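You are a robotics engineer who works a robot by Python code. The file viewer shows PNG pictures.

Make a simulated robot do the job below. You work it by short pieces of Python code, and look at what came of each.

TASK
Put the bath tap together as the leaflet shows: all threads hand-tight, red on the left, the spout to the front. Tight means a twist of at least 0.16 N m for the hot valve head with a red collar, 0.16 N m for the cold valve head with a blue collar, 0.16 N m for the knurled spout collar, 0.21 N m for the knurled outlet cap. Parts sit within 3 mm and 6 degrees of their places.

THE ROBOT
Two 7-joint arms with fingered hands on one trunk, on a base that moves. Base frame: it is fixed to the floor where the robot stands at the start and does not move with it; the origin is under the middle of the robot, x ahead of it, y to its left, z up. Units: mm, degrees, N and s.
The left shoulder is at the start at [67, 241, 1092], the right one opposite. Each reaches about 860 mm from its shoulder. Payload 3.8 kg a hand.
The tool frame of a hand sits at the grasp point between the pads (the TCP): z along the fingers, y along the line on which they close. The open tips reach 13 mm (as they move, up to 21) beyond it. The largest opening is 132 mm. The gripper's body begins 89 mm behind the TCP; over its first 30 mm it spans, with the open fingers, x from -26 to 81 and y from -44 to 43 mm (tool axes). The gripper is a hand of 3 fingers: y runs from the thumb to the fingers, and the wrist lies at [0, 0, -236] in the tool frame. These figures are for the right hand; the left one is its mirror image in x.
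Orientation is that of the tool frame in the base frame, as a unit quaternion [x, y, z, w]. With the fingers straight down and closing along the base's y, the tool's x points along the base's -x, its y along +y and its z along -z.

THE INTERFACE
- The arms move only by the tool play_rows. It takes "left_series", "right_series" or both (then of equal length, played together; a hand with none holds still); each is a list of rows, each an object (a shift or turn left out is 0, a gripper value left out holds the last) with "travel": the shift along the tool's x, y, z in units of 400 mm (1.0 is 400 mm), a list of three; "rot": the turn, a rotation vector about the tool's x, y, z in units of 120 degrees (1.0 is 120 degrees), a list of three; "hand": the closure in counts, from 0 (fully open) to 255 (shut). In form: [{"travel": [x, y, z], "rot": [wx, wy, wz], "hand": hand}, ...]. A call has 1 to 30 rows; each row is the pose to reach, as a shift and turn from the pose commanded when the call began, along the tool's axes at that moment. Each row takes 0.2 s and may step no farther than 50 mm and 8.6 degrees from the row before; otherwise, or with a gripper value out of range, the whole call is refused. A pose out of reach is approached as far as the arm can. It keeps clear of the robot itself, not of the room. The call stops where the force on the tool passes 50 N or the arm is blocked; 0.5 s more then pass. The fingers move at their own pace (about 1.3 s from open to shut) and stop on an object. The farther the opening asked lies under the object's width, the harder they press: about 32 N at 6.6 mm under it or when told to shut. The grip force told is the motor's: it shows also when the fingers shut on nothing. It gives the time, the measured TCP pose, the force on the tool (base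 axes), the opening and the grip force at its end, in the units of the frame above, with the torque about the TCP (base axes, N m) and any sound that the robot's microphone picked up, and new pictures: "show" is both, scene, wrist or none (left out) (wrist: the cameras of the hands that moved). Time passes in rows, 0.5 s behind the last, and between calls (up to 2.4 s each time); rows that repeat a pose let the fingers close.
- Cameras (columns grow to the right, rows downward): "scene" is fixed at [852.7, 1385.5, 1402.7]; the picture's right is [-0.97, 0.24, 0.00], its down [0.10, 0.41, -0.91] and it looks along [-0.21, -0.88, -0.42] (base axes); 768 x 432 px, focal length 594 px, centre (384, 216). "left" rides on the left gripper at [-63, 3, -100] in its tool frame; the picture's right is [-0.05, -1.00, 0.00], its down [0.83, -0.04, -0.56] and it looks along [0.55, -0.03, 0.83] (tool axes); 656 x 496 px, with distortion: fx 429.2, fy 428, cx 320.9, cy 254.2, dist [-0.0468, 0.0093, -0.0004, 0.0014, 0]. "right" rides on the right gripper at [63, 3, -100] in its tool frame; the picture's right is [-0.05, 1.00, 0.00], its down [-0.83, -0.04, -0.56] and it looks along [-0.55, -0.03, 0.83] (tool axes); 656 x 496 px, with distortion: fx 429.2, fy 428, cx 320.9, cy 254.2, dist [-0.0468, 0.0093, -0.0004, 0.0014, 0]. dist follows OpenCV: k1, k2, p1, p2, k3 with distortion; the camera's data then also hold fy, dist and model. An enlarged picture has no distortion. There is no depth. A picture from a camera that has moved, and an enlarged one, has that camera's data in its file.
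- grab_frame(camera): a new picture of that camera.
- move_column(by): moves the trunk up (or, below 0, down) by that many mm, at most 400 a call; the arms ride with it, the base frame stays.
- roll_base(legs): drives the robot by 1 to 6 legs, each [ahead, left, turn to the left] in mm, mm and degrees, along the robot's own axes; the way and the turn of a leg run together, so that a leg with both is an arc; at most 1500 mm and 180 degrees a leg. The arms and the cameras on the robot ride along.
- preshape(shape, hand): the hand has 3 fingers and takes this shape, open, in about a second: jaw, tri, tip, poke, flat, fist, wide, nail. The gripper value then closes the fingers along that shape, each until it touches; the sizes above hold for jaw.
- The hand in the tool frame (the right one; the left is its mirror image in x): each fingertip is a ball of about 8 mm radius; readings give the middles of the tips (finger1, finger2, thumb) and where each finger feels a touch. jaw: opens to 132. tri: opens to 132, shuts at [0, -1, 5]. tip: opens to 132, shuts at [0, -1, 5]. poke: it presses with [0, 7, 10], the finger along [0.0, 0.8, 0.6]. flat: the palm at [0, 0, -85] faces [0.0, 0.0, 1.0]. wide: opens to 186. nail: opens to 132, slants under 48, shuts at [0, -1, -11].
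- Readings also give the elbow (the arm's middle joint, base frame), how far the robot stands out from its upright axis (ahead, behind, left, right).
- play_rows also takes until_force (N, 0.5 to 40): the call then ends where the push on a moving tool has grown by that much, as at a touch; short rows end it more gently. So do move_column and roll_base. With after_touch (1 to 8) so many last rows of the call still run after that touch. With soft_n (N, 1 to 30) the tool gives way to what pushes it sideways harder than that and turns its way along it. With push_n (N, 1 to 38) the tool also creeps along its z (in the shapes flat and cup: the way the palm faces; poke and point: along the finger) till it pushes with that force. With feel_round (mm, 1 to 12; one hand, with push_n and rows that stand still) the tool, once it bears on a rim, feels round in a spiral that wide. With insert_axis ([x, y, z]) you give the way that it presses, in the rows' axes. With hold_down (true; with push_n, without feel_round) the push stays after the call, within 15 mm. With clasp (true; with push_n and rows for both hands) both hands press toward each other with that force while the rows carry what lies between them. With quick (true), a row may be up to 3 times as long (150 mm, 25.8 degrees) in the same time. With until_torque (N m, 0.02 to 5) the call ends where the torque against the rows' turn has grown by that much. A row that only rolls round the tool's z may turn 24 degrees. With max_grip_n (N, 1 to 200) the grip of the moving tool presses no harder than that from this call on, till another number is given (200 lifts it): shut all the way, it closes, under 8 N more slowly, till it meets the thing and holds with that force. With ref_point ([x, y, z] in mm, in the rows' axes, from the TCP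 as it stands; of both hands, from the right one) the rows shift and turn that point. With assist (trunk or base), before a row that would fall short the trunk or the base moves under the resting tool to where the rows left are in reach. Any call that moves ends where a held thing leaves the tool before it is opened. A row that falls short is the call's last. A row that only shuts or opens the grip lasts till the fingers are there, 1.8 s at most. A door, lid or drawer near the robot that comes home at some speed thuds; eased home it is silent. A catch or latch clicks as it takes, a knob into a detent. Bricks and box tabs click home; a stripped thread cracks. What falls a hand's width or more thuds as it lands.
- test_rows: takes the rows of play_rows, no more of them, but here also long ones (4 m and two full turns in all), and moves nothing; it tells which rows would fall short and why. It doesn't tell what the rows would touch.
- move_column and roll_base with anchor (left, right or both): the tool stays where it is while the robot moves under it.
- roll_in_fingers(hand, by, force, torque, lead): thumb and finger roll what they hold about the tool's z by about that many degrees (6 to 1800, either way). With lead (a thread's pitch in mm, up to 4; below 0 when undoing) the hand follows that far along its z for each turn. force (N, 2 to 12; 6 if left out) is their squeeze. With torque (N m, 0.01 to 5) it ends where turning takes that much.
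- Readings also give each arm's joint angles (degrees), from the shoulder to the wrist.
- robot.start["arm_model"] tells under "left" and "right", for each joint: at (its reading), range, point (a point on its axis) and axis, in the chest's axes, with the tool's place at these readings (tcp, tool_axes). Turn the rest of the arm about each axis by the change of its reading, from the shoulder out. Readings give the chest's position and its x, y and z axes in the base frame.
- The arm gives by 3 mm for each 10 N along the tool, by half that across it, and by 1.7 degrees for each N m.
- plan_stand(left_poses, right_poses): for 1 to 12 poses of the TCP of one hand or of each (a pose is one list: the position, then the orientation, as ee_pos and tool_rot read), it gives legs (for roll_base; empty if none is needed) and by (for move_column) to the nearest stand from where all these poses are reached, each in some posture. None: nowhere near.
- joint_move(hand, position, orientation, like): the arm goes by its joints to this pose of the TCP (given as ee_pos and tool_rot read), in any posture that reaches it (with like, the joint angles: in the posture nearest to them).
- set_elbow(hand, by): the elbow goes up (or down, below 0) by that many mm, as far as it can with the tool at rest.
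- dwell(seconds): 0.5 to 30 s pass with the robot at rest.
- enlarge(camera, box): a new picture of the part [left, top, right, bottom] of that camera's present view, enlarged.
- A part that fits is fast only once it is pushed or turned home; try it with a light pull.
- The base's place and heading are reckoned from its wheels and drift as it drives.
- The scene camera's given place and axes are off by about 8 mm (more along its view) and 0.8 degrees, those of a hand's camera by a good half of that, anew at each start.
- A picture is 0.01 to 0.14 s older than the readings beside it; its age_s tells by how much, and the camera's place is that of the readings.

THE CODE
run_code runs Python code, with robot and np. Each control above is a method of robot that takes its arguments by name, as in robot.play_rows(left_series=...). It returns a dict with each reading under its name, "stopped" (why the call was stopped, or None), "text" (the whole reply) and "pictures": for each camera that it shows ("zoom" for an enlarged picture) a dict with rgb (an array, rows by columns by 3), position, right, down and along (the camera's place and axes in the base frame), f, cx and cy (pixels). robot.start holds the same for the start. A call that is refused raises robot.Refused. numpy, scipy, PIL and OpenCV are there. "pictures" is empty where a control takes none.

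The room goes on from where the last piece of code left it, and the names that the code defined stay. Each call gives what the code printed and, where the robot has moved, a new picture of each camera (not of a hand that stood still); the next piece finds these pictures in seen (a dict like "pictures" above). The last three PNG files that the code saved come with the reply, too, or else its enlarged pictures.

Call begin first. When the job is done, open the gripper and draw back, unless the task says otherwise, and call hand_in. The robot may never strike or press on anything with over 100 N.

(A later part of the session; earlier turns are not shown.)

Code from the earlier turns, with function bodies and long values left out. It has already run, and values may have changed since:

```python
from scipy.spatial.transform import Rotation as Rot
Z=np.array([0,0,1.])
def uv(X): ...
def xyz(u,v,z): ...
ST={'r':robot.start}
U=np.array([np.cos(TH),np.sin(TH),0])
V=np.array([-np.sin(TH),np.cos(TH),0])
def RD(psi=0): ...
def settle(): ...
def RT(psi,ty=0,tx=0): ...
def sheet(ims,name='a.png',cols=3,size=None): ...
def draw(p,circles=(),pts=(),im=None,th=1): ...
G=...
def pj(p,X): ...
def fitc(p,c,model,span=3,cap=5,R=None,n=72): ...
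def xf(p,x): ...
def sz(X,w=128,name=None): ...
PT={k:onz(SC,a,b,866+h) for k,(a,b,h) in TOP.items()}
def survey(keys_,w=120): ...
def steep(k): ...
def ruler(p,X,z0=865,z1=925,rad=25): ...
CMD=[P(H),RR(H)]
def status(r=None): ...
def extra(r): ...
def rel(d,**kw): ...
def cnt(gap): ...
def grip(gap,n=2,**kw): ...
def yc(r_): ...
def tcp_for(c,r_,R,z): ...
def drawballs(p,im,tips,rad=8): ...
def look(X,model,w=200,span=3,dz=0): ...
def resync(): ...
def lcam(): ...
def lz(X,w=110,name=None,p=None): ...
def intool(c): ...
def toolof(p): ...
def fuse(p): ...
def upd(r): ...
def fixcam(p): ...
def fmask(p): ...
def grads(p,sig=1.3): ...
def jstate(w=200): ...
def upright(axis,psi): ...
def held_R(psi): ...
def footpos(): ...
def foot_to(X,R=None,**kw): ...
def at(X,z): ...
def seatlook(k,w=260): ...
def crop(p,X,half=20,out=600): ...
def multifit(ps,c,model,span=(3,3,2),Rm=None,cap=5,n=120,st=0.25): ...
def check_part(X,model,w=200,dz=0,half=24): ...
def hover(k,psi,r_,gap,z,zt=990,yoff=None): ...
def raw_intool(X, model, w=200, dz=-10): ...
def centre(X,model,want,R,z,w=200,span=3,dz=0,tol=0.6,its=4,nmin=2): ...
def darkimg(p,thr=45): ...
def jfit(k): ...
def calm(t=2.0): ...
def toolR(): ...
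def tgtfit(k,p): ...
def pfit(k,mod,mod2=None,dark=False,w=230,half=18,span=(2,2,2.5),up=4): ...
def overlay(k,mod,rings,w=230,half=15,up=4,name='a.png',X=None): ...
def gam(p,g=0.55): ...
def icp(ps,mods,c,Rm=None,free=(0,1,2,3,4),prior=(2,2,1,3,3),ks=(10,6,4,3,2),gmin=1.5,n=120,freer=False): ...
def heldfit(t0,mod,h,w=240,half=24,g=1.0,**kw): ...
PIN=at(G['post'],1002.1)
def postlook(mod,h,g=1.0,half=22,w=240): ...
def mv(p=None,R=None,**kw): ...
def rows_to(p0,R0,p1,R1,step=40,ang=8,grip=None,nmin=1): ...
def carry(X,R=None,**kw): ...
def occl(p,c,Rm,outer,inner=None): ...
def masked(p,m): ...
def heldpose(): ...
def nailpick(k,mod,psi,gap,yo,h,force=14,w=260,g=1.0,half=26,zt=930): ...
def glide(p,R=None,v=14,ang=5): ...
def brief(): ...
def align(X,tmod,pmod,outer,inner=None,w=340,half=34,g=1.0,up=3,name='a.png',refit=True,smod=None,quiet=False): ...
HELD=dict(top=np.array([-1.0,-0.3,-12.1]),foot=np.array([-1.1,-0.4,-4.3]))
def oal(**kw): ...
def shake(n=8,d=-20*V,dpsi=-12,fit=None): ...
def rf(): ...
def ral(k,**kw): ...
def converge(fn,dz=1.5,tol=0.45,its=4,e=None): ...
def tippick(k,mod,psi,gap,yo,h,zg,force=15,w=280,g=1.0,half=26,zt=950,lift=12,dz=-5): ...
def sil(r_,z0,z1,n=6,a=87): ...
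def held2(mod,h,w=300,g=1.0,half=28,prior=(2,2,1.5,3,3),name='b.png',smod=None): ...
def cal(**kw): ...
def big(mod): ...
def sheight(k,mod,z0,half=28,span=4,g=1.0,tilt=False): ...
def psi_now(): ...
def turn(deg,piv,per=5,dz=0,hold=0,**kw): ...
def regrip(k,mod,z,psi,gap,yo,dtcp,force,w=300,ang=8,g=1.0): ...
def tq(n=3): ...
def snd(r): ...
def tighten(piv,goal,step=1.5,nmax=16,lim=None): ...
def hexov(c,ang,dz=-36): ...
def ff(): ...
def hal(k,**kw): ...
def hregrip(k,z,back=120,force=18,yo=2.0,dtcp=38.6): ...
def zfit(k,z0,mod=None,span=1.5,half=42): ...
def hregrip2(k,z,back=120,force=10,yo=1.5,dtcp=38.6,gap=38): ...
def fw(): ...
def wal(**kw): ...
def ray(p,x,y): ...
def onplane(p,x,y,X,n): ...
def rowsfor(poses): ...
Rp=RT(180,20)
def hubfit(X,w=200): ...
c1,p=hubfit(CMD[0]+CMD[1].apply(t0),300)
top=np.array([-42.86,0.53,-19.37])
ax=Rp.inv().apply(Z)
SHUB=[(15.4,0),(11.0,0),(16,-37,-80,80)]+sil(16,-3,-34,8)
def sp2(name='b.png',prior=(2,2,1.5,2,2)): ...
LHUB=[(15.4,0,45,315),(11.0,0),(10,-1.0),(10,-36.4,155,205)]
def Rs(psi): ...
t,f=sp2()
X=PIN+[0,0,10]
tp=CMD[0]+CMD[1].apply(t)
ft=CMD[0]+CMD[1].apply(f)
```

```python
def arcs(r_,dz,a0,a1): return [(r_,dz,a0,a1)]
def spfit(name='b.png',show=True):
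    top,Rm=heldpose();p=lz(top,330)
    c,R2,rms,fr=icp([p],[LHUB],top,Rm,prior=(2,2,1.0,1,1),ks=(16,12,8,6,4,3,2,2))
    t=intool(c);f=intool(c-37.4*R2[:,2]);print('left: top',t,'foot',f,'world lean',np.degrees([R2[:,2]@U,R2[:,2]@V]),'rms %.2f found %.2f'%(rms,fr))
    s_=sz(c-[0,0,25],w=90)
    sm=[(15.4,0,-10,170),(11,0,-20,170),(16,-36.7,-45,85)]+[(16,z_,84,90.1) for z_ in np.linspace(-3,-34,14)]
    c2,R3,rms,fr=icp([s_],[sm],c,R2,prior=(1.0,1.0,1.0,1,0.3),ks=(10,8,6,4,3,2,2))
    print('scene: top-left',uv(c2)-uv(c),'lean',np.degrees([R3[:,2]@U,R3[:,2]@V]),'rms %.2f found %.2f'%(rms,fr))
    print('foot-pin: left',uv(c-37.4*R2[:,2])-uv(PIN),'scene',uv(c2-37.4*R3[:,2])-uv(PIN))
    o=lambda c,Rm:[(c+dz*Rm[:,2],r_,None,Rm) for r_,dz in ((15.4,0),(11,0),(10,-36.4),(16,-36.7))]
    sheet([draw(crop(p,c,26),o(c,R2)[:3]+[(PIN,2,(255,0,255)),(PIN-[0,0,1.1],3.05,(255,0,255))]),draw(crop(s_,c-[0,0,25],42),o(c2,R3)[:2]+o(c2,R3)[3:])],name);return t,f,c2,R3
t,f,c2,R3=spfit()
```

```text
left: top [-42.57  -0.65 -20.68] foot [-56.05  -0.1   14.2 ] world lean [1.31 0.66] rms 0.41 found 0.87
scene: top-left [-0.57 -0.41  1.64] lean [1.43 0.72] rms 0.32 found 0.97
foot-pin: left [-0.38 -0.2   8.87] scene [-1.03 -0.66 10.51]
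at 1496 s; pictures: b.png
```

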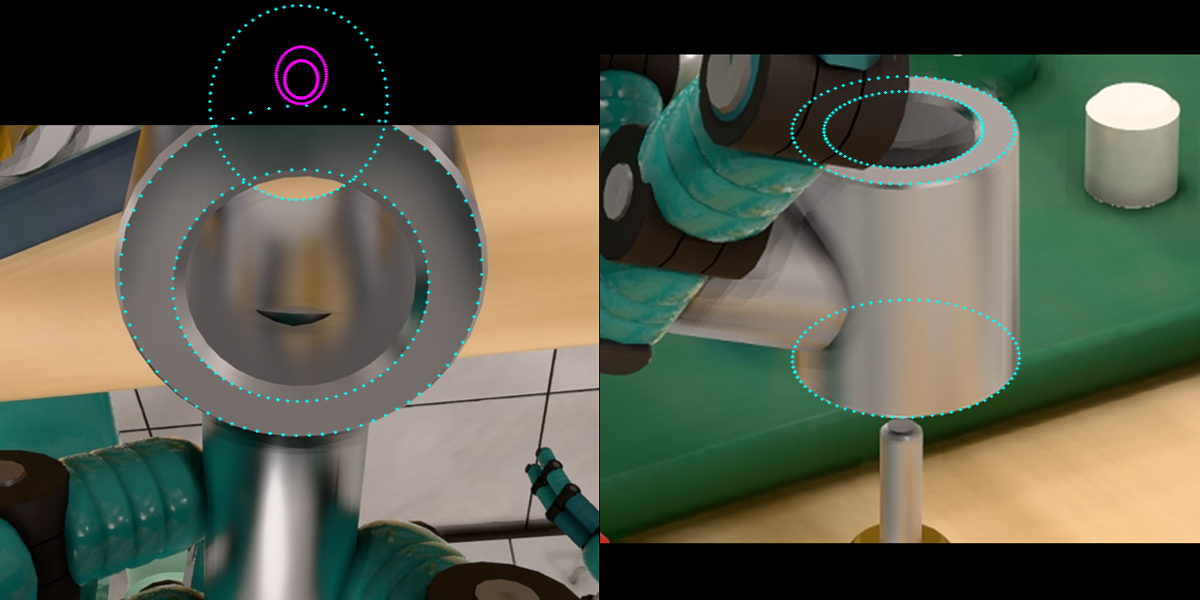

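```python
HELD.update(top=t,foot=f)
foot_to(at(PIN,1006)+0.3*U+0.2*V,Rs(-10));settle()
r=foot_to(at(PIN,985)+0.3*U+0.2*V,step=2.5,until_force=3);print(status());calm(1)
t,f,c2,R3=spfit();brief()
```

```text
tcp [ 426.02  614.02 1017.7 ] F [-0.3  0.5 -1.9] T [-0.01  0.05  0.01] gap 18.1 grip 27.8 
left: top [-42.55  -0.66 -20.72] foot [-56.09  -0.07  14.14] world lean [-0.04  0.07] rms 0.47 found 0.89
scene: top-left [ 0.14 -0.08  0.91] lean [-0.02  0.15] rms 0.35 found 0.95
foot-pin: left [ -0.48   0.49 -17.13] scene [ -0.35   0.36 -16.22]
t 1500 gap 18.1 grip 28.7 [[-12.2, 15.1, 4.1], [11.5, 14.6, 4.3], [-0.4, -16.0, 3.3]] [[-12.0, 9.3, 4.0], [11.6, 10.5, 4.6], [-0.2, -9.9, 3.7]]
at 1500 s; pictures: scene, left, b.png
```

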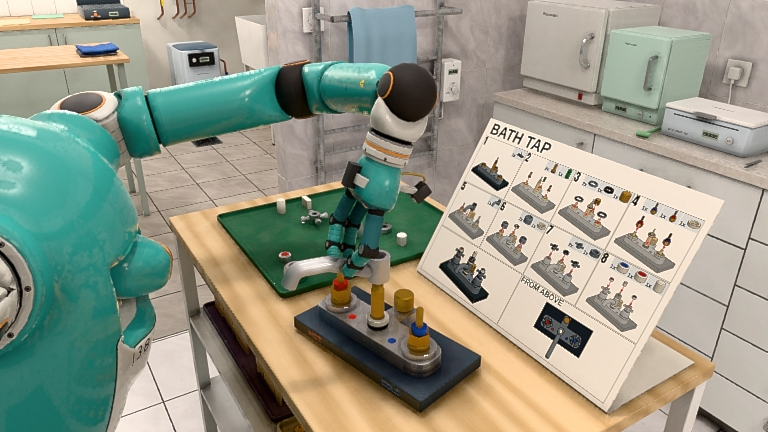

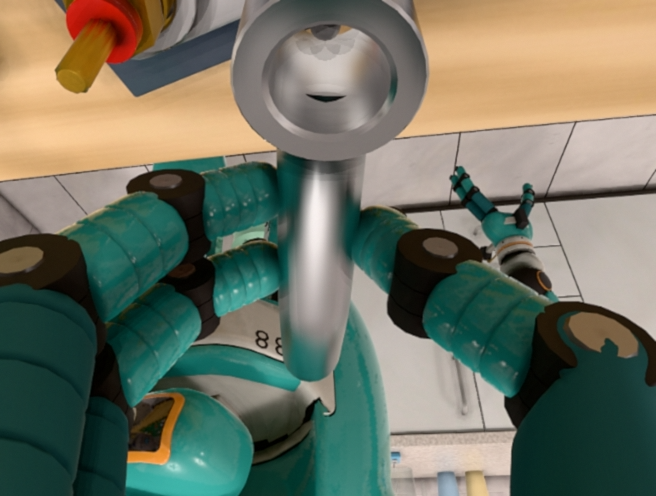

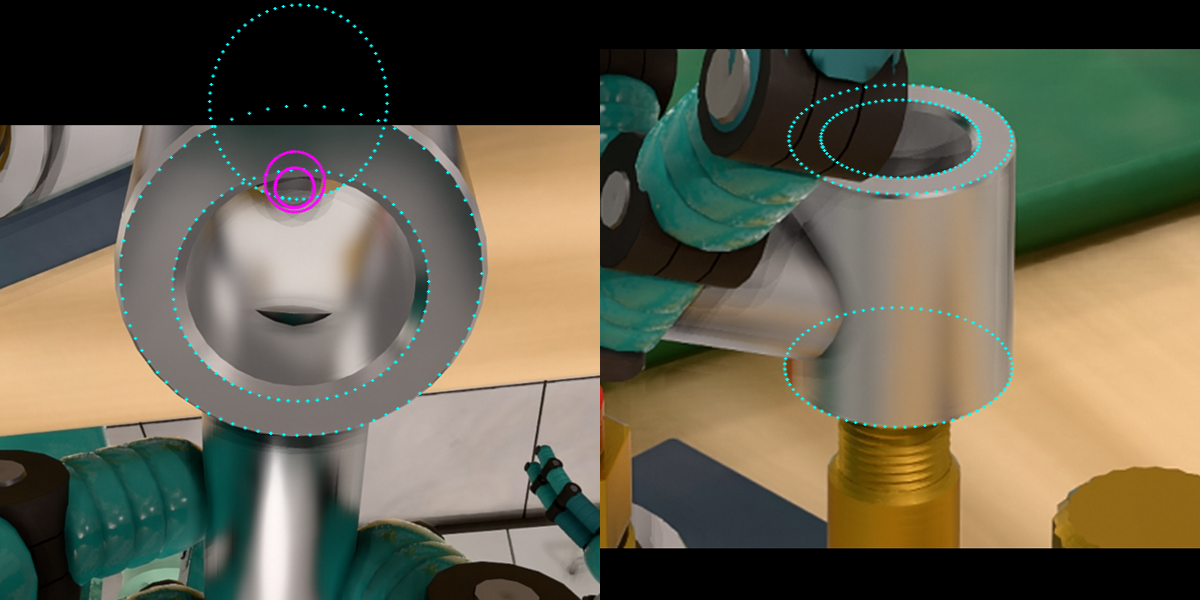

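```python
HELD.update(top=t,foot=f)
for a in (-2,6,13.6): foot_to(at(PIN,986),Rs(a),ang=2.5)
calm(1.5)
def pinoff(name='b.png'):
    top,Rm=heldpose();p=lz(top,330)
    c,R2,rms,fr=icp([p],[LHUB[:3]],top,Rm,prior=(2,2,0.5,0.5,0.5),ks=(16,12,8,6,4,3,2,2))
    pm=[(2,0),(3.05,-1.1,90,270)]
    q,sc=fitc(p,PIN,pm,2.0);q,_,rms2,fr2=icp([p],[pm],q,None,free=(0,1),prior=(2,2,1,1,1),ks=(6,4,2),gmin=1.0)
    ft=c-37.4*R2[:,2];ax=c+(PIN[2]-c[2])*R2[:,2]
    print('pin seen off',(uv(q)-uv(PIN))[:2],'sc %.2f'%sc,'| foot-pin',uv(ft)-uv(q),'axis at pin top',(uv(ax)-uv(q))[:2],'lean',np.degrees([R2[:,2]@U,R2[:,2]@V]))
    s_=sz(c-[0,0,25],w=90)
    sheet([draw(crop(p,c,26),[(c,15.4,None,R2),(c,11,None,R2),(q,2,(255,0,255)),(q-[0,0,1.1],3.05,(255,0,255))]),draw(crop(s_,c-[0,0,25],42),[(c+PIN-q,15.4),(ft+PIN-q+[0,0,0.7],16)])],name);return ft-q
print(uv(footpos())-uv(PIN))
r=foot_to(at(PIN,971.5),step=1.5,until_force=3);print(status());settle()
e=pinoff();brief()
```

```text
[ -0.59   1.47 -17.29]
tcp [ 426.81  631.54 1008.2 ] F [ 0.7 -0.2 -2.4] T [ 0.01  0.   -0.02] gap 18.1 grip 28.0 
pin seen off [-0.73 -0.05] sc 0.65 | foot-pin [  0.47  -0.54 -28.27] axis at pin top [ 0.85 -0.55] lean [ 0.78 -0.01]
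t 1508 gap 18.1 grip 28.3 [[-12.2, 15.1, 4.1], [11.5, 14.6, 4.3], [-0.4, -16.0, 3.3]] [[-12.5, 9.0, 3.9], [11.9, 10.2, 3.8], [-0.4, -10.3, 4.0]]
at 1508 s; pictures: scene, left, b.png
```

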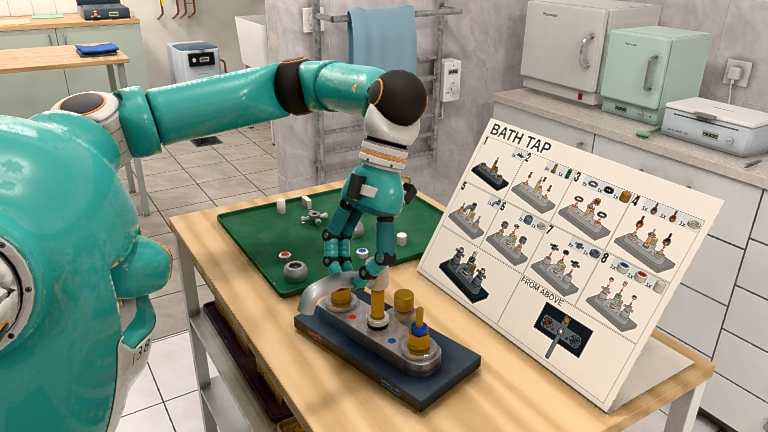

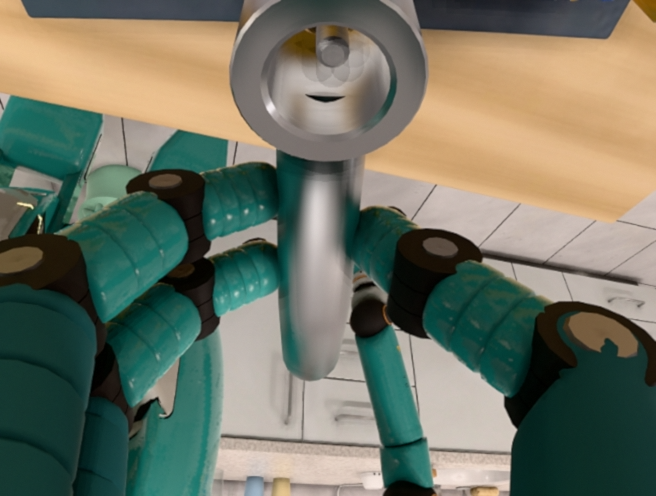

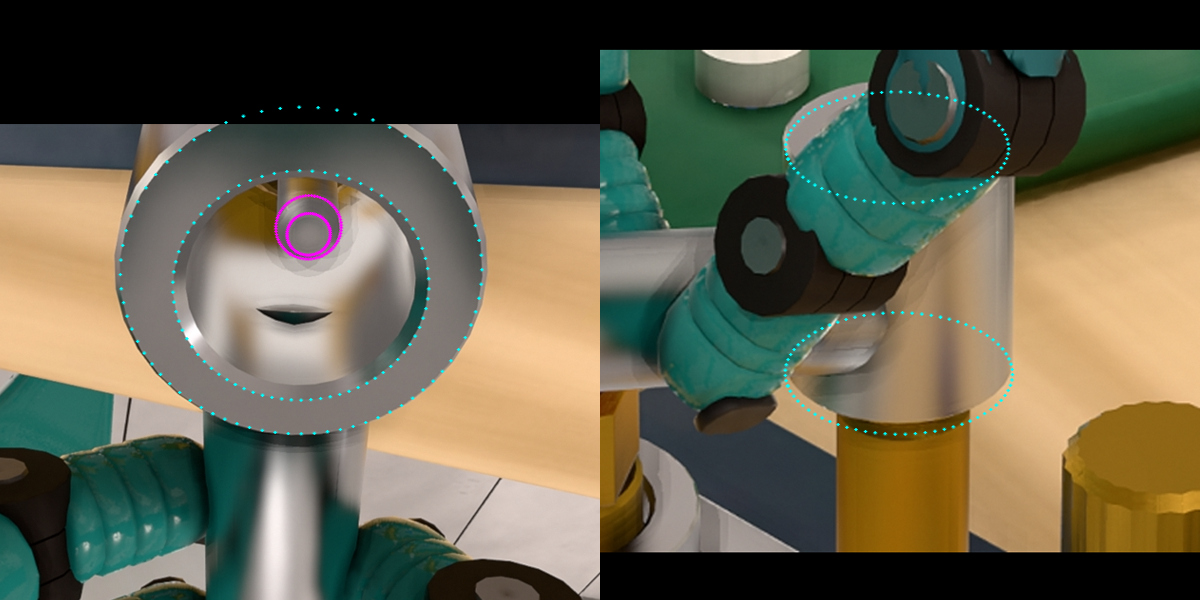

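```python
F0=footpos()-0.45*U+0.5*V
R_=Rot.from_rotvec(np.radians(-0.7)*V)*CMD[1]
print('lean after',np.degrees([(R_*CMD[1].inv()).apply(Z+np.radians(0.78)*U)@U]))
foot_to(F0,R_);settle()
W0=np.array([0,0,-2.4])
for i in range(8):
    r=mv(at(CMD[0],CMD[0][2]-min(16,footpos()[2]-921)),step=1.2,until_force=3.5);T,F=tq(2);print('foot z %.1f'%footpos()[2],'F',F,'T',T,'STOP' if r['stopped'] else '')
    if r['stopped']:
        if np.linalg.norm(F[:2])>1.5: mv(CMD[0]+0.5*np.r_[F[:2],0]/np.linalg.norm(F[:2]),contact=True)
        else: break
    if footpos()[2]<921.5: break
X=at(G['post'],945);brief()
sheet([crop(sz(X),X,45),crop(lz(PIN-[0,0,30],450),PIN-[0,0,30],36)],'a.png',2)
```

```text
lean after [0.08]
foot z 957.3 F [-0.15 -0.6  -1.4 ] T [-0.01  0.01  0.01] 
foot z 941.0 F [-0.1  -0.15 -1.9 ] T [-0.04 -0.01 -0.01] 
foot z 925.2 F [ 1.85  1.8  -1.9 ] T [0.   0.01 0.03] 
foot z 921.4 F [ 1.55  0.95 -0.1 ] T [-0.04  0.04 -0.03] 
t 1524 gap 18.1 grip 27.6 [[-12.2, 15.1, 4.1], [11.5, 14.6, 4.3], [-0.4, -16.0, 3.3]] [[-12.2, 11.1, 4.2], [12.2, 9.8, 3.7], [-0.5, -11.0, 4.0]]
at 1524 s; pictures: scene, left, a.png
```

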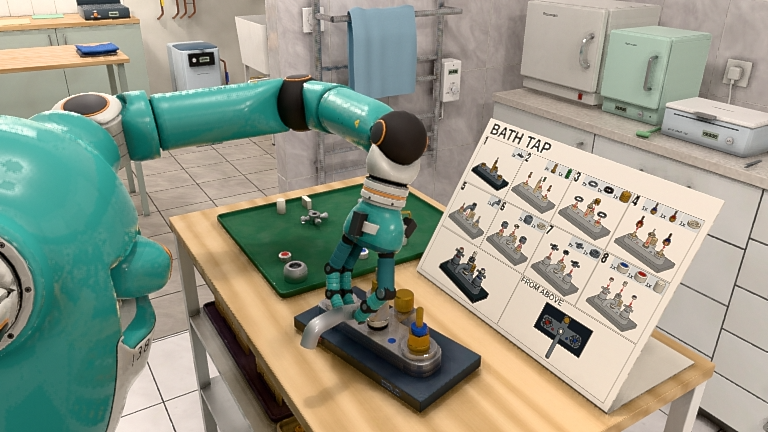

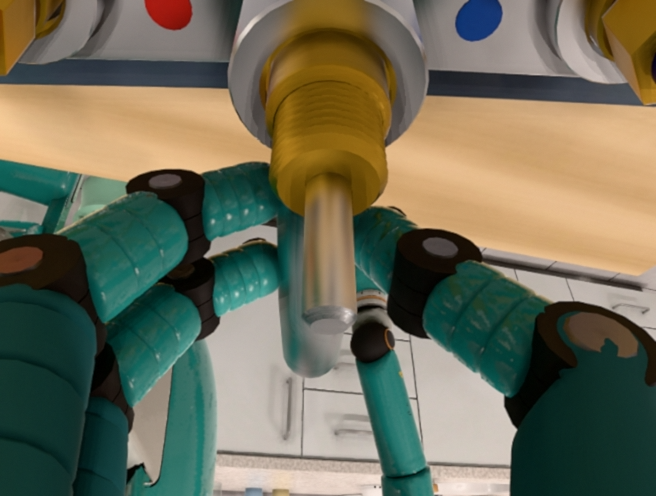

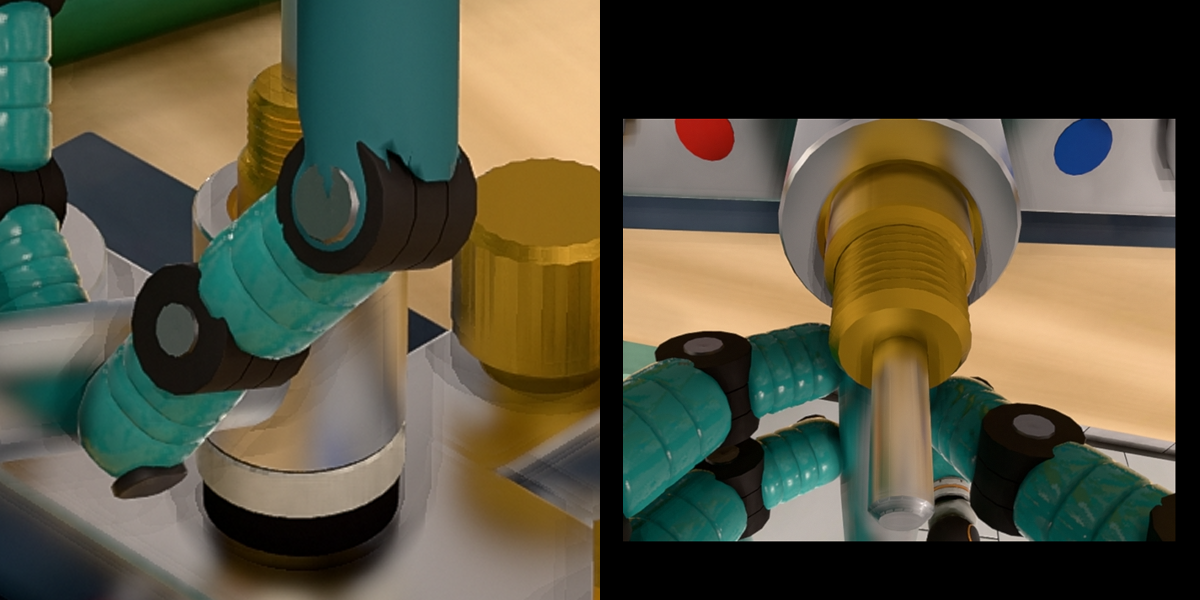

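```python
def spoutov(a,dz=58.7):
    d=np.cos(np.radians(a))*U+np.sin(np.radians(a))*V;n=np.cross(Z,d);P0=at(G['post'],0)
    ax=[P0+d*s+[0,0,dz+902.8] for s in (75,90,105,114)]+[P0+d*127.6+[0,0,dz+878.1]]
    return ax,n,d
def tubepts(p,a):
    ax,n,d=spoutov(a);pts=[]
    for i,X in enumerate(ax):
        dd=d if i<4 else (ax[4]-ax[3])/np.linalg.norm(ax[4]-ax[3])
        w=np.cross(dd,X-np.array(p['position']));w/=np.linalg.norm(w);pts+=[X+10*w,X-10*w]
    return pts
ax,n,d=spoutov(13.55);X=ax[2]
pl=crop(lz(X,200),X,35);ps=crop(sz(X),X,45)
sheet([draw(pl,pts=tubepts(pl,13.55)),draw(ps,pts=tubepts(ps,13.55))],'a.png',2)
```

```text
at 1524 s; pictures: a.png
```

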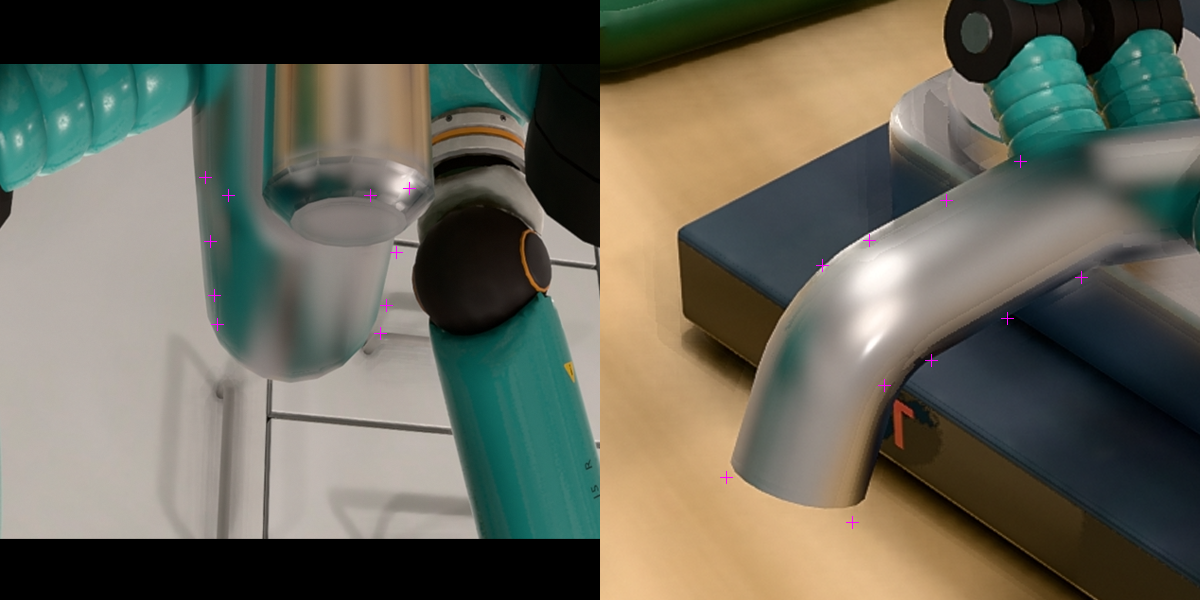

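```python
r=grip(34,3);print(status(),snd(r));calm(0.5)
mv(CMD[0]+[0,0,35],step=4,until_force=3);glide(at(CMD[0],1025),v=14)
glide(xyz(400,470,1010),RD(0),v=20,ang=5)
ps=crop(sz(X),X,45);Xh=at(G['post'],945);s_=sz(Xh)
c,Rm,rms,fr=icp([s_],[[(15.4,0,-120,120),(11,0,-100,100),(16,-36.7,-10,85)]+[(16,z_,84,90.1) for z_ in np.linspace(-3,-34,14)]],at(G['post'],961.5),None,prior=(0.5,0.5,2,2,2),ks=(8,6,4,3,2))
print('hub top',uv(c),'lean',np.degrees([Rm[:,2]@U,Rm[:,2]@V]),rms,fr);HUBTOP=c.copy()
i2=draw(crop(s_,Xh,45),[(c,15.4,None,Rm),(c-36.7*Rm[:,2],16,None,Rm)])
grip(56,2)
glide(at(PT['shr2'],935)-RD(0).apply([0,1,0]),RD(0),v=20);calm(1.5)
Xs=PT['shr2']
sheet([draw(ps,pts=tubepts(ps,13.55)),i2,crop(lz(Xs,300),Xs-[0,0,8],34),crop(sz(Xs-[0,0,12],w=60),Xs-[0,0,12],32)],'a.png',2)
```

```text
tcp [426.15 632.39 956.7 ] F [-0.3  0.  -0.9] T [0.   0.01 0.  ] gap 34.8 grip 0.1  []
hub top [381.04 621.87 961.92] lean [ 0.62 -1.04] 0.5451039699059173 0.9773755656108597
at 1537 s; pictures: scene, left, a.png
```

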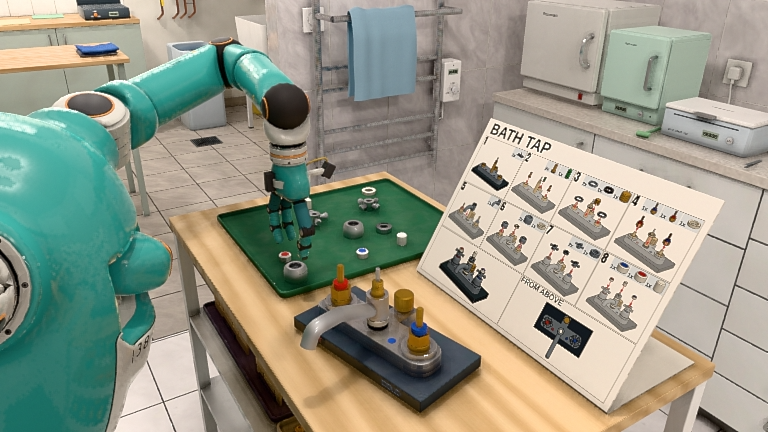

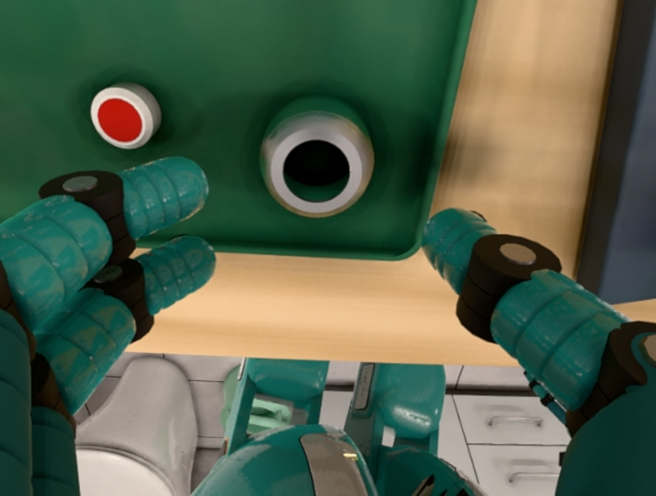

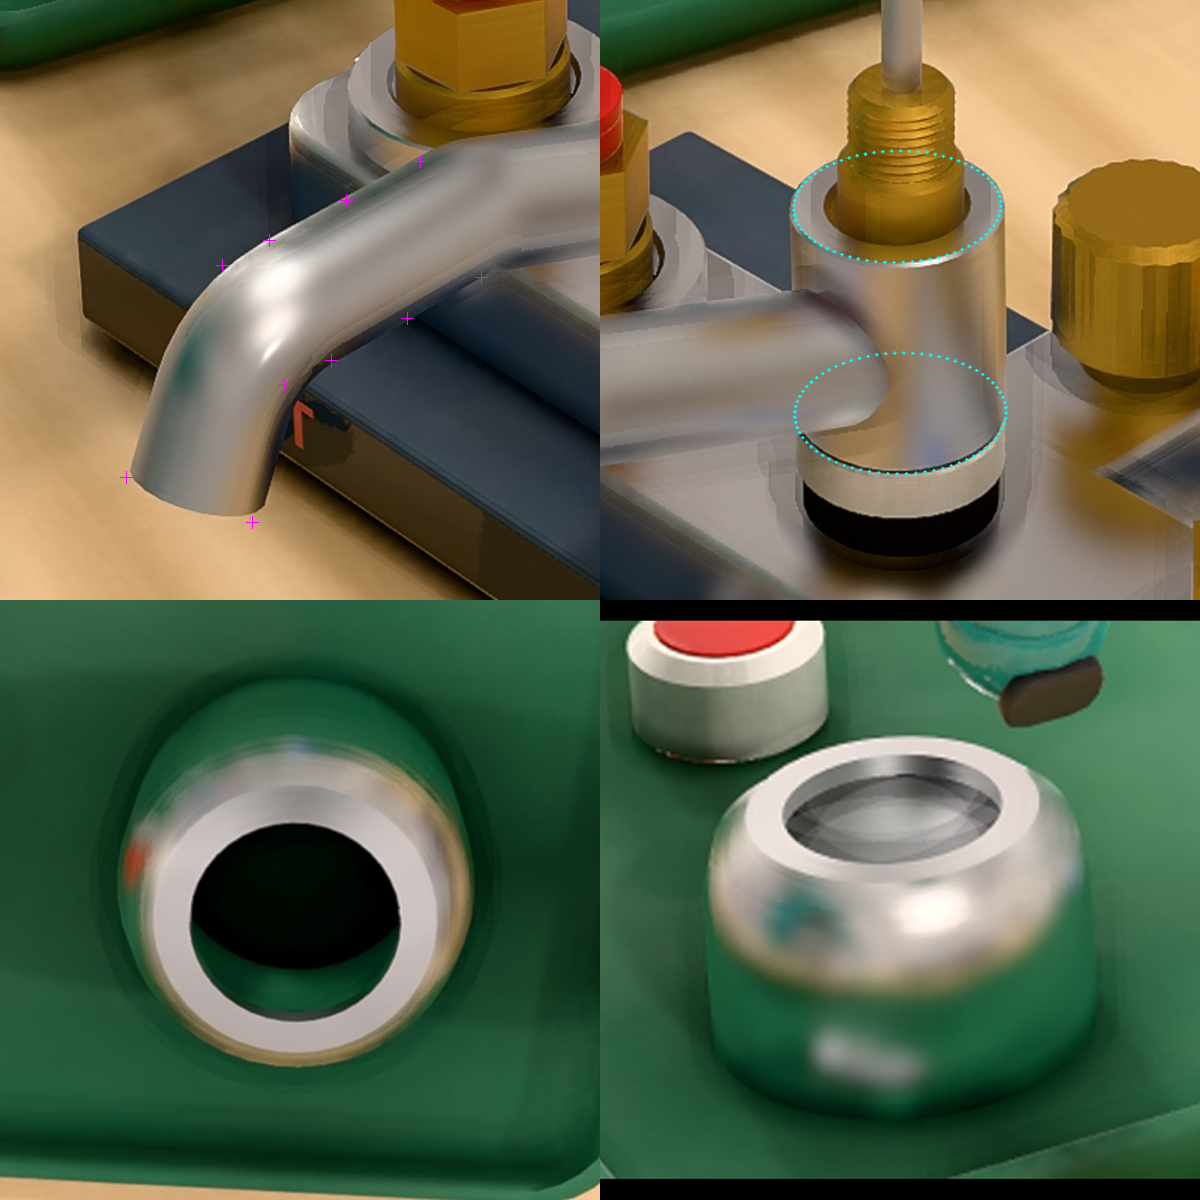

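```python
MS0=[(11.6,0),(15.5,0)]
p=lz(Xs-[0,0,8],260);s_=sz(Xs-[0,0,12],w=60)
c,sc=multifit([p,s_],Xs,[MS0,MS0],span=(3,3,2),st=0.25)
c,Rm,rms,fr=icp([p,s_],[MS0,MS0],c,None,free=(0,1,2),prior=(2,2,2,1,1),ks=(4,3,2));print(uv(c),rms,fr);PT['shr2']=c
hS=c[2]-865.4
ov=[(c,11.6),(c,15.5),(c-[0,0,2.5],11.6),(c-[0,0,hS],21),(c-[0,0,9],20),(c-[0,0,15],20.6,(255,0,255))]
sheet([draw(crop(p,c-[0,0,10],28),ov),draw(crop(s_,c-[0,0,12],28),ov)],'a.png',2,(800,800))
```

```text
[400.59 378.94 891.96] 0.4192501573042573 0.9958333333333333
at 1537 s; pictures: a.png
```

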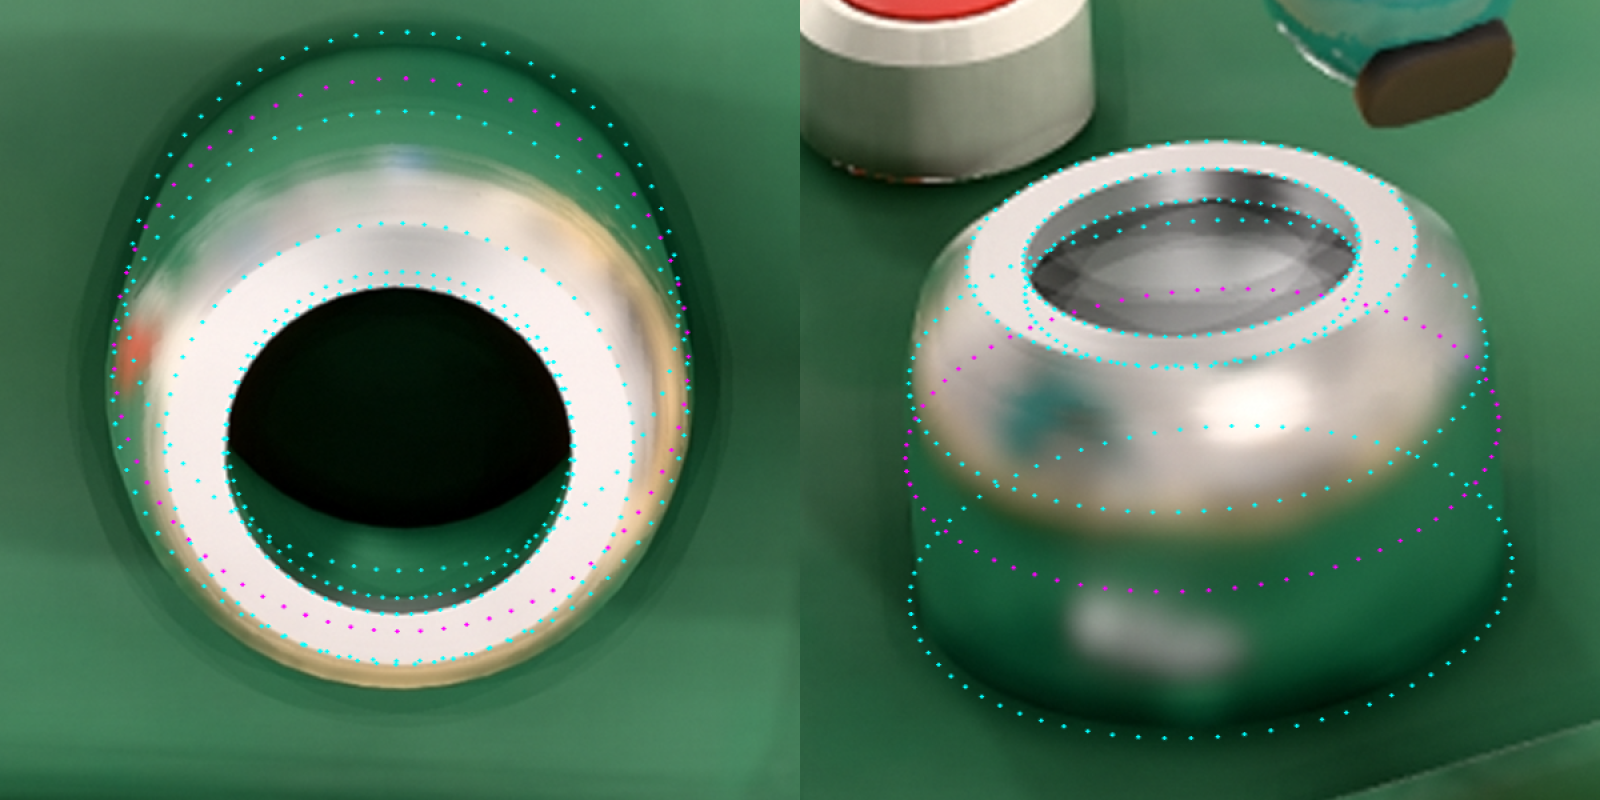

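```python
pl=lz(Xs+10*U+10*V,600)
for nm,X_ in (('right rim',xyz(400,428,877)),('front rim',xyz(450,380,877))): print(nm,pj(pl,X_[None]))
pts=[xyz(400,v_,z_) for v_ in (420,430,440) for z_ in (865.4,)]+[xyz(u_,380,865.4) for u_ in (440,450,460)]
s_=sz(Xs,w=110)
sheet([draw(crop(pl,Xs+10*U+10*V-[0,0,20],70),pts=pts),draw(crop(s_,Xs+10*U+10*V-[0,0,20],70),pts=pts)],'a.png',2,(800,800))
```

```text
right rim [[437.1  182.67]]
front rim [[294.39 292.98]]
at 1537 s; pictures: a.png
```

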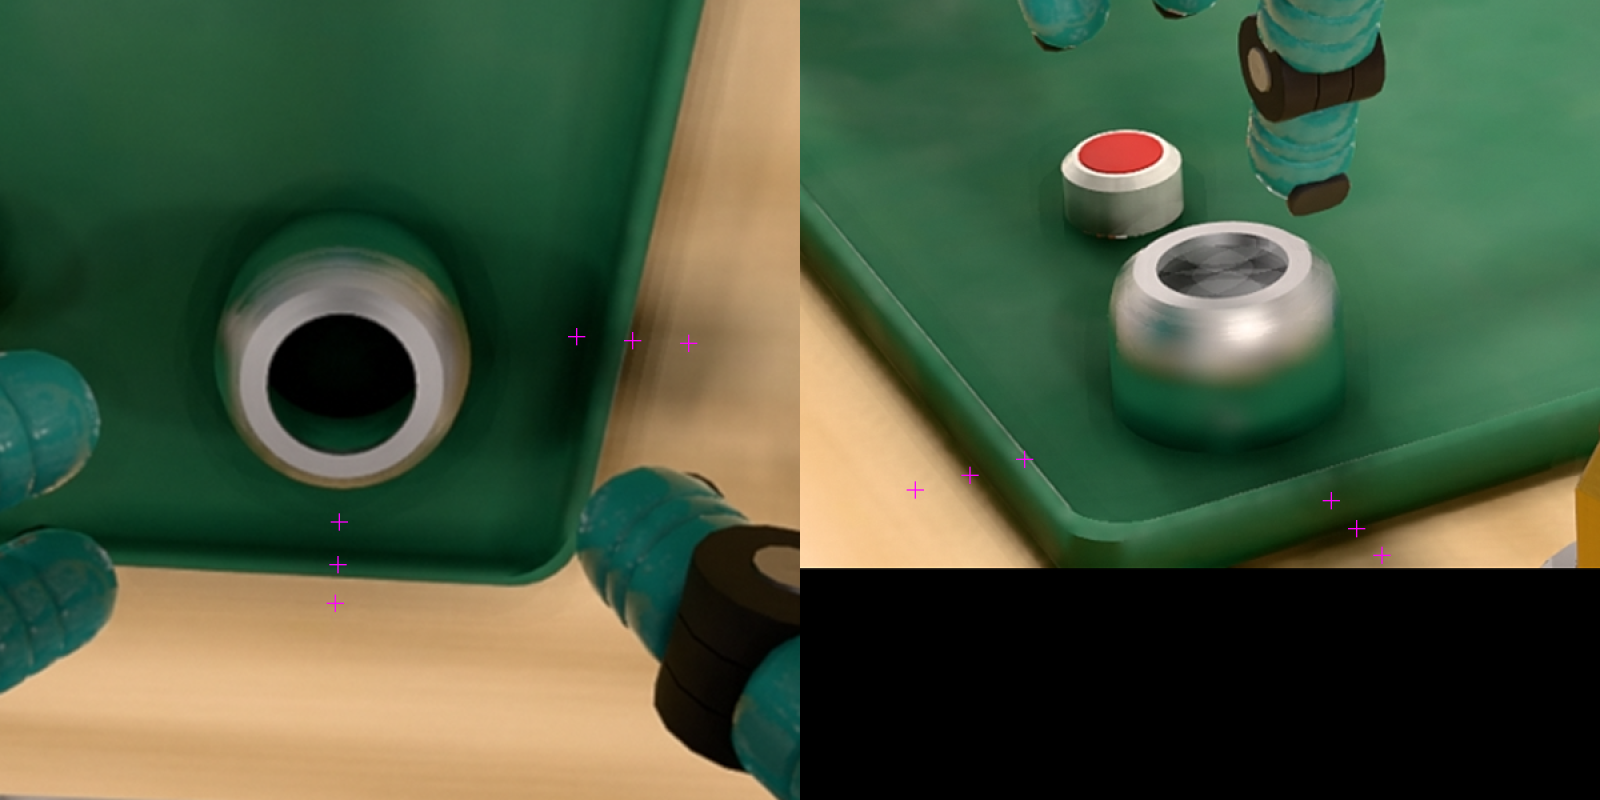

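```python
MS=[(11.6,0),(15.5,0),(11.6,-2.5,120,240),(20.4,-26,-50,50)]
SS=[(11.6,0),(15.5,0),(11.6,-2.5,120,240),(20.4,-26,-50,50)]
im,ov=tippick('shr2',MS[:3],35,49,1.5,26,881.5,force=16,w=330,half=32,zt=930,dz=-8)
tp,Rm=heldpose();sheet([im,draw(crop(sz(tp-[0,0,12]),tp-[0,0,12],36),ov)],'a.png',2)
```

```text
seen [400.91 378.2  891.96] score 0.79 in tool [-0.17  0.69 17.18]
 seen [400.88 378.31 891.96] score 0.78 in tool [ 0.01  2.05 16.61]
tcp [401.33 381.33 880.9 ] F [-0.5  0.3 -0.2] T [0.02 0.03 0.03] gap 49.1 grip 0.0 
 seen [400.86 378.24 891.96] score 0.72 in tool [ -0.77   2.07 -11.02]
 seen [401.41 378.94 891.96] score 0.70 in tool [  0.77   1.12 -10.47]
 seen [401.63 379.15 891.96] score 0.71 in tool [  0.8    1.22 -10.45]
tcp [397.49 379.23 881.8 ] F [-0.5  0.8  0.4] T [-0.01 -0.05  0.  ] gap 32.0 grip 16.1 
t 1548 gap 32.0 grip 16.1 [[-12.5, 22.8, 4.7], [12.4, 24.8, 4.5], [0.4, -25.0, 4.4]] [[-9.1, 17.3, 4.8], [9.9, 18.4, 4.9], [1.3, -19.2, 4.5]]
tcp [398.72 379.77 893.8 ] F [ 0.2 -0.3 -1.4] T [ 0.   -0.02  0.02] gap 32.0 grip 16.1 
t 1549 gap 32.0 grip 16.1 [[-12.5, 22.8, 4.7], [12.4, 24.8, 4.5], [0.4, -25.0, 4.4]] [[-8.9, 17.0, 4.7], [9.4, 19.7, 4.4], [1.8, -18.9, 4.0]]
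held top [  1.88   1.28 -10.04] foot [ 1.47  0.9  15.95] lean 1.2 rms 0.27 found 0.89
at 1549 s; pictures: scene, left, a.png
```

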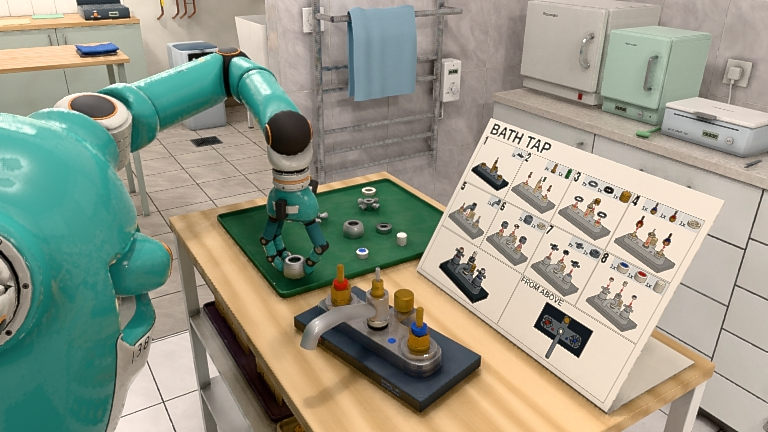

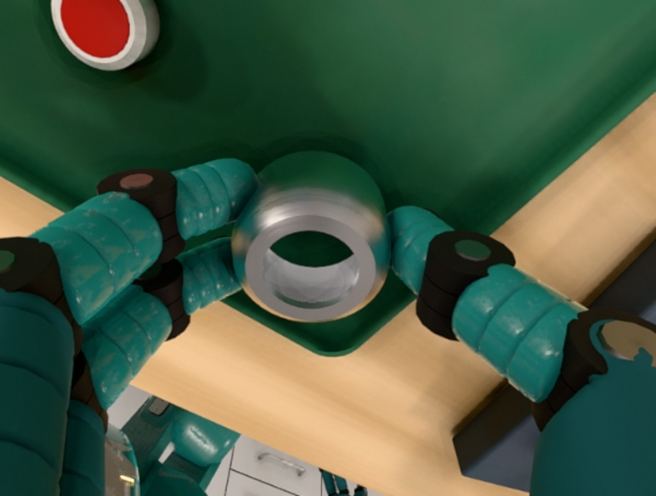

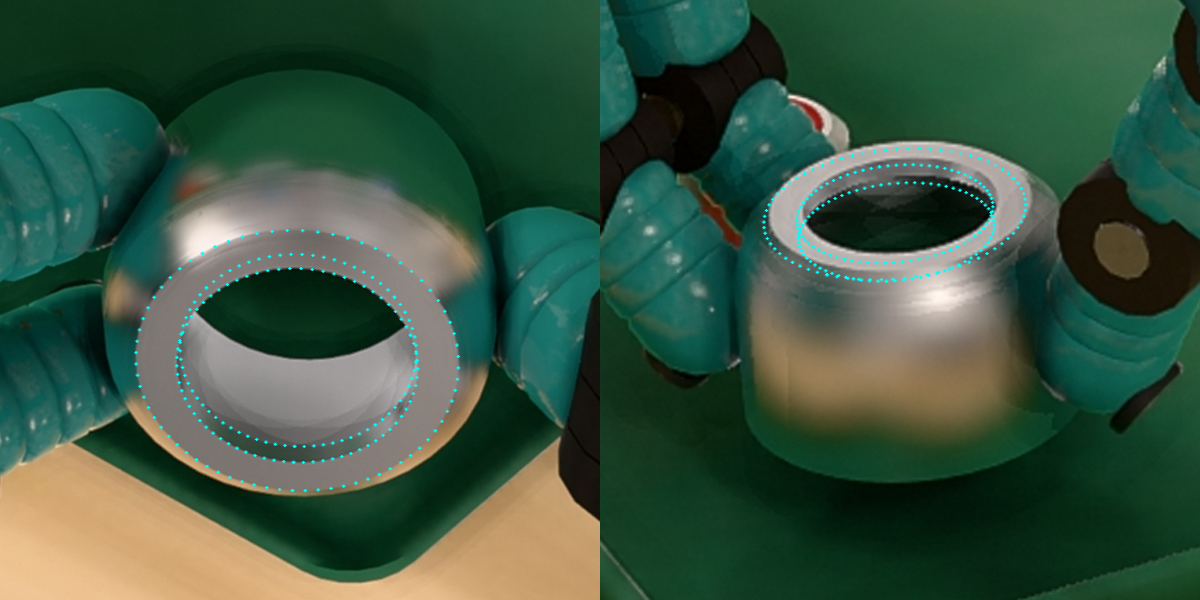

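```python
MS=[(11.6,0),(15.5,0),(11.6,-2.5,120,240),(20.4,-26,-50,50),(17.9,-26,140,220)]
SS=[(11.6,0),(15.5,0),(11.6,-2.5,120,240),(20.4,-26,-50,50)]
def fs():
    t,f=held2(MS,26,w=340,half=30,smod=SS,prior=(2,2,1.5,4,4));HELD.update(top=t,foot=f)
fs();fs()
glide(CMD[0]-25*U+[0,0,3],v=8)
shake(6,d=-25*U,dpsi=12,fit=fs)
```

```text
held2 top [  1.39   1.22 -10.76] foot [ 0.69  0.69 15.22] world lean [1.87 0.09] rms 0.59 found 0.90
held2 top [  1.39   1.22 -10.76] foot [ 0.69  0.65 15.23] world lean [1.91 0.03] rms 0.57 found 0.89
t 1552 gap 32.0 grip 16.1 [[-12.5, 22.8, 4.7], [12.4, 24.8, 4.5], [0.4, -25.0, 4.4]] [[-8.6, 16.6, 5.2], [9.9, 18.9, 5.0], [1.1, -18.9, 4.7]]
t 1553 gap 32.0 grip 16.1 [[-12.5, 22.8, 4.7], [12.4, 24.8, 4.5], [0.4, -25.0, 4.4]] [[-8.7, 16.8, 5.1], [9.6, 18.7, 4.3], [1.8, -18.7, 3.8]]
Traceback (most recent call last):
  File "code87", line 11, in shake
    if fit and i%2==1: fit()
                       ~~~^^
  File "code161", line 4, in fs
    t,f=held2(MS,26,w=340,half=30,smod=SS,prior=(2,2,1.5,4,4));HELD.update(top=t,foot=f)
        ~~~~~^^^^^^^^^^^^^^^^^^^^^^^^^^^^^^^^^^^^^^^^^^^^^^^^^
  File "code94", line 6, in held2
    c,Rm,rms,fr=icp([p,s_],[mod,smod or mod],top,Rm,prior=prior,ks=(8,6,4,3,2,2))
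                ~~~^^^^^^^^^^^^^^^^^^^^^^^^^^^^^^^^^^^^^^^^^^^^^^^^^^^^^^^^^^^^^^
  File "code69", line 8, in icp
    lo,hi=(m[2],m[3]) if len(m)>2 else (0,360)
                ~^^^
IndexError: index 3 is out of bounds for axis 0 with size 3
at 1553 s; pictures: scene, left, b.png
```

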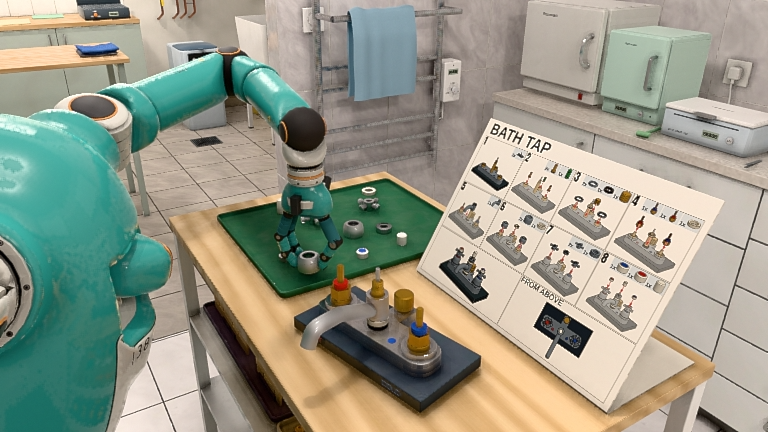

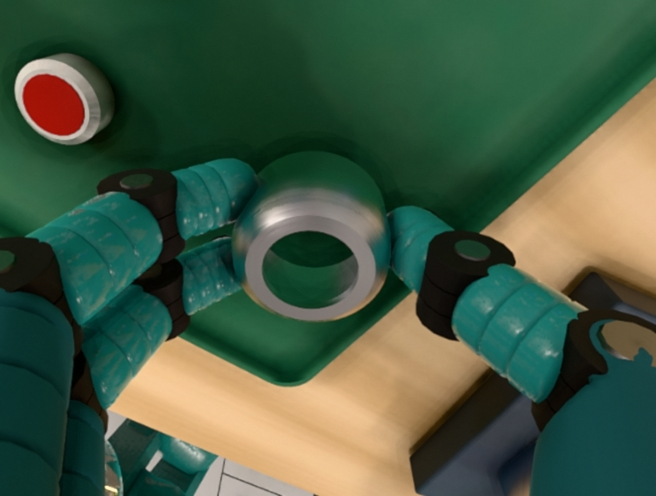

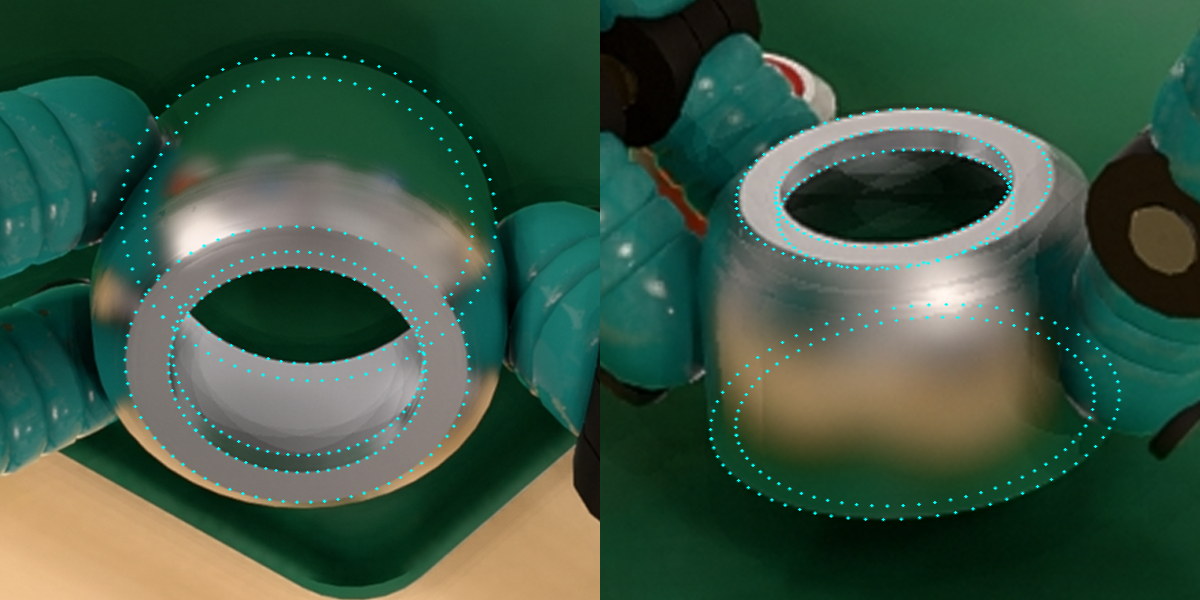

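```python
import types,re
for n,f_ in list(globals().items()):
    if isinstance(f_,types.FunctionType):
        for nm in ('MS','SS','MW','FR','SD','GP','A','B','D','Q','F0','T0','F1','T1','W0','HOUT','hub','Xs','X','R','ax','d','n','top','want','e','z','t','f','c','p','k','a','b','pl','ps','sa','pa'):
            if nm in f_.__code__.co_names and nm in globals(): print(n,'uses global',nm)
print(MS[-3:],SS[-3:])
```

```text
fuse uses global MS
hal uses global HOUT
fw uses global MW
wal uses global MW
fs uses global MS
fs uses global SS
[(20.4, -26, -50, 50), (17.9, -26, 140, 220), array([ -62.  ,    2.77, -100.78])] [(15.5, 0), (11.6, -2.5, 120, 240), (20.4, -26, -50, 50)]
at 1553 s; pictures: none, as the robot has not moved
```

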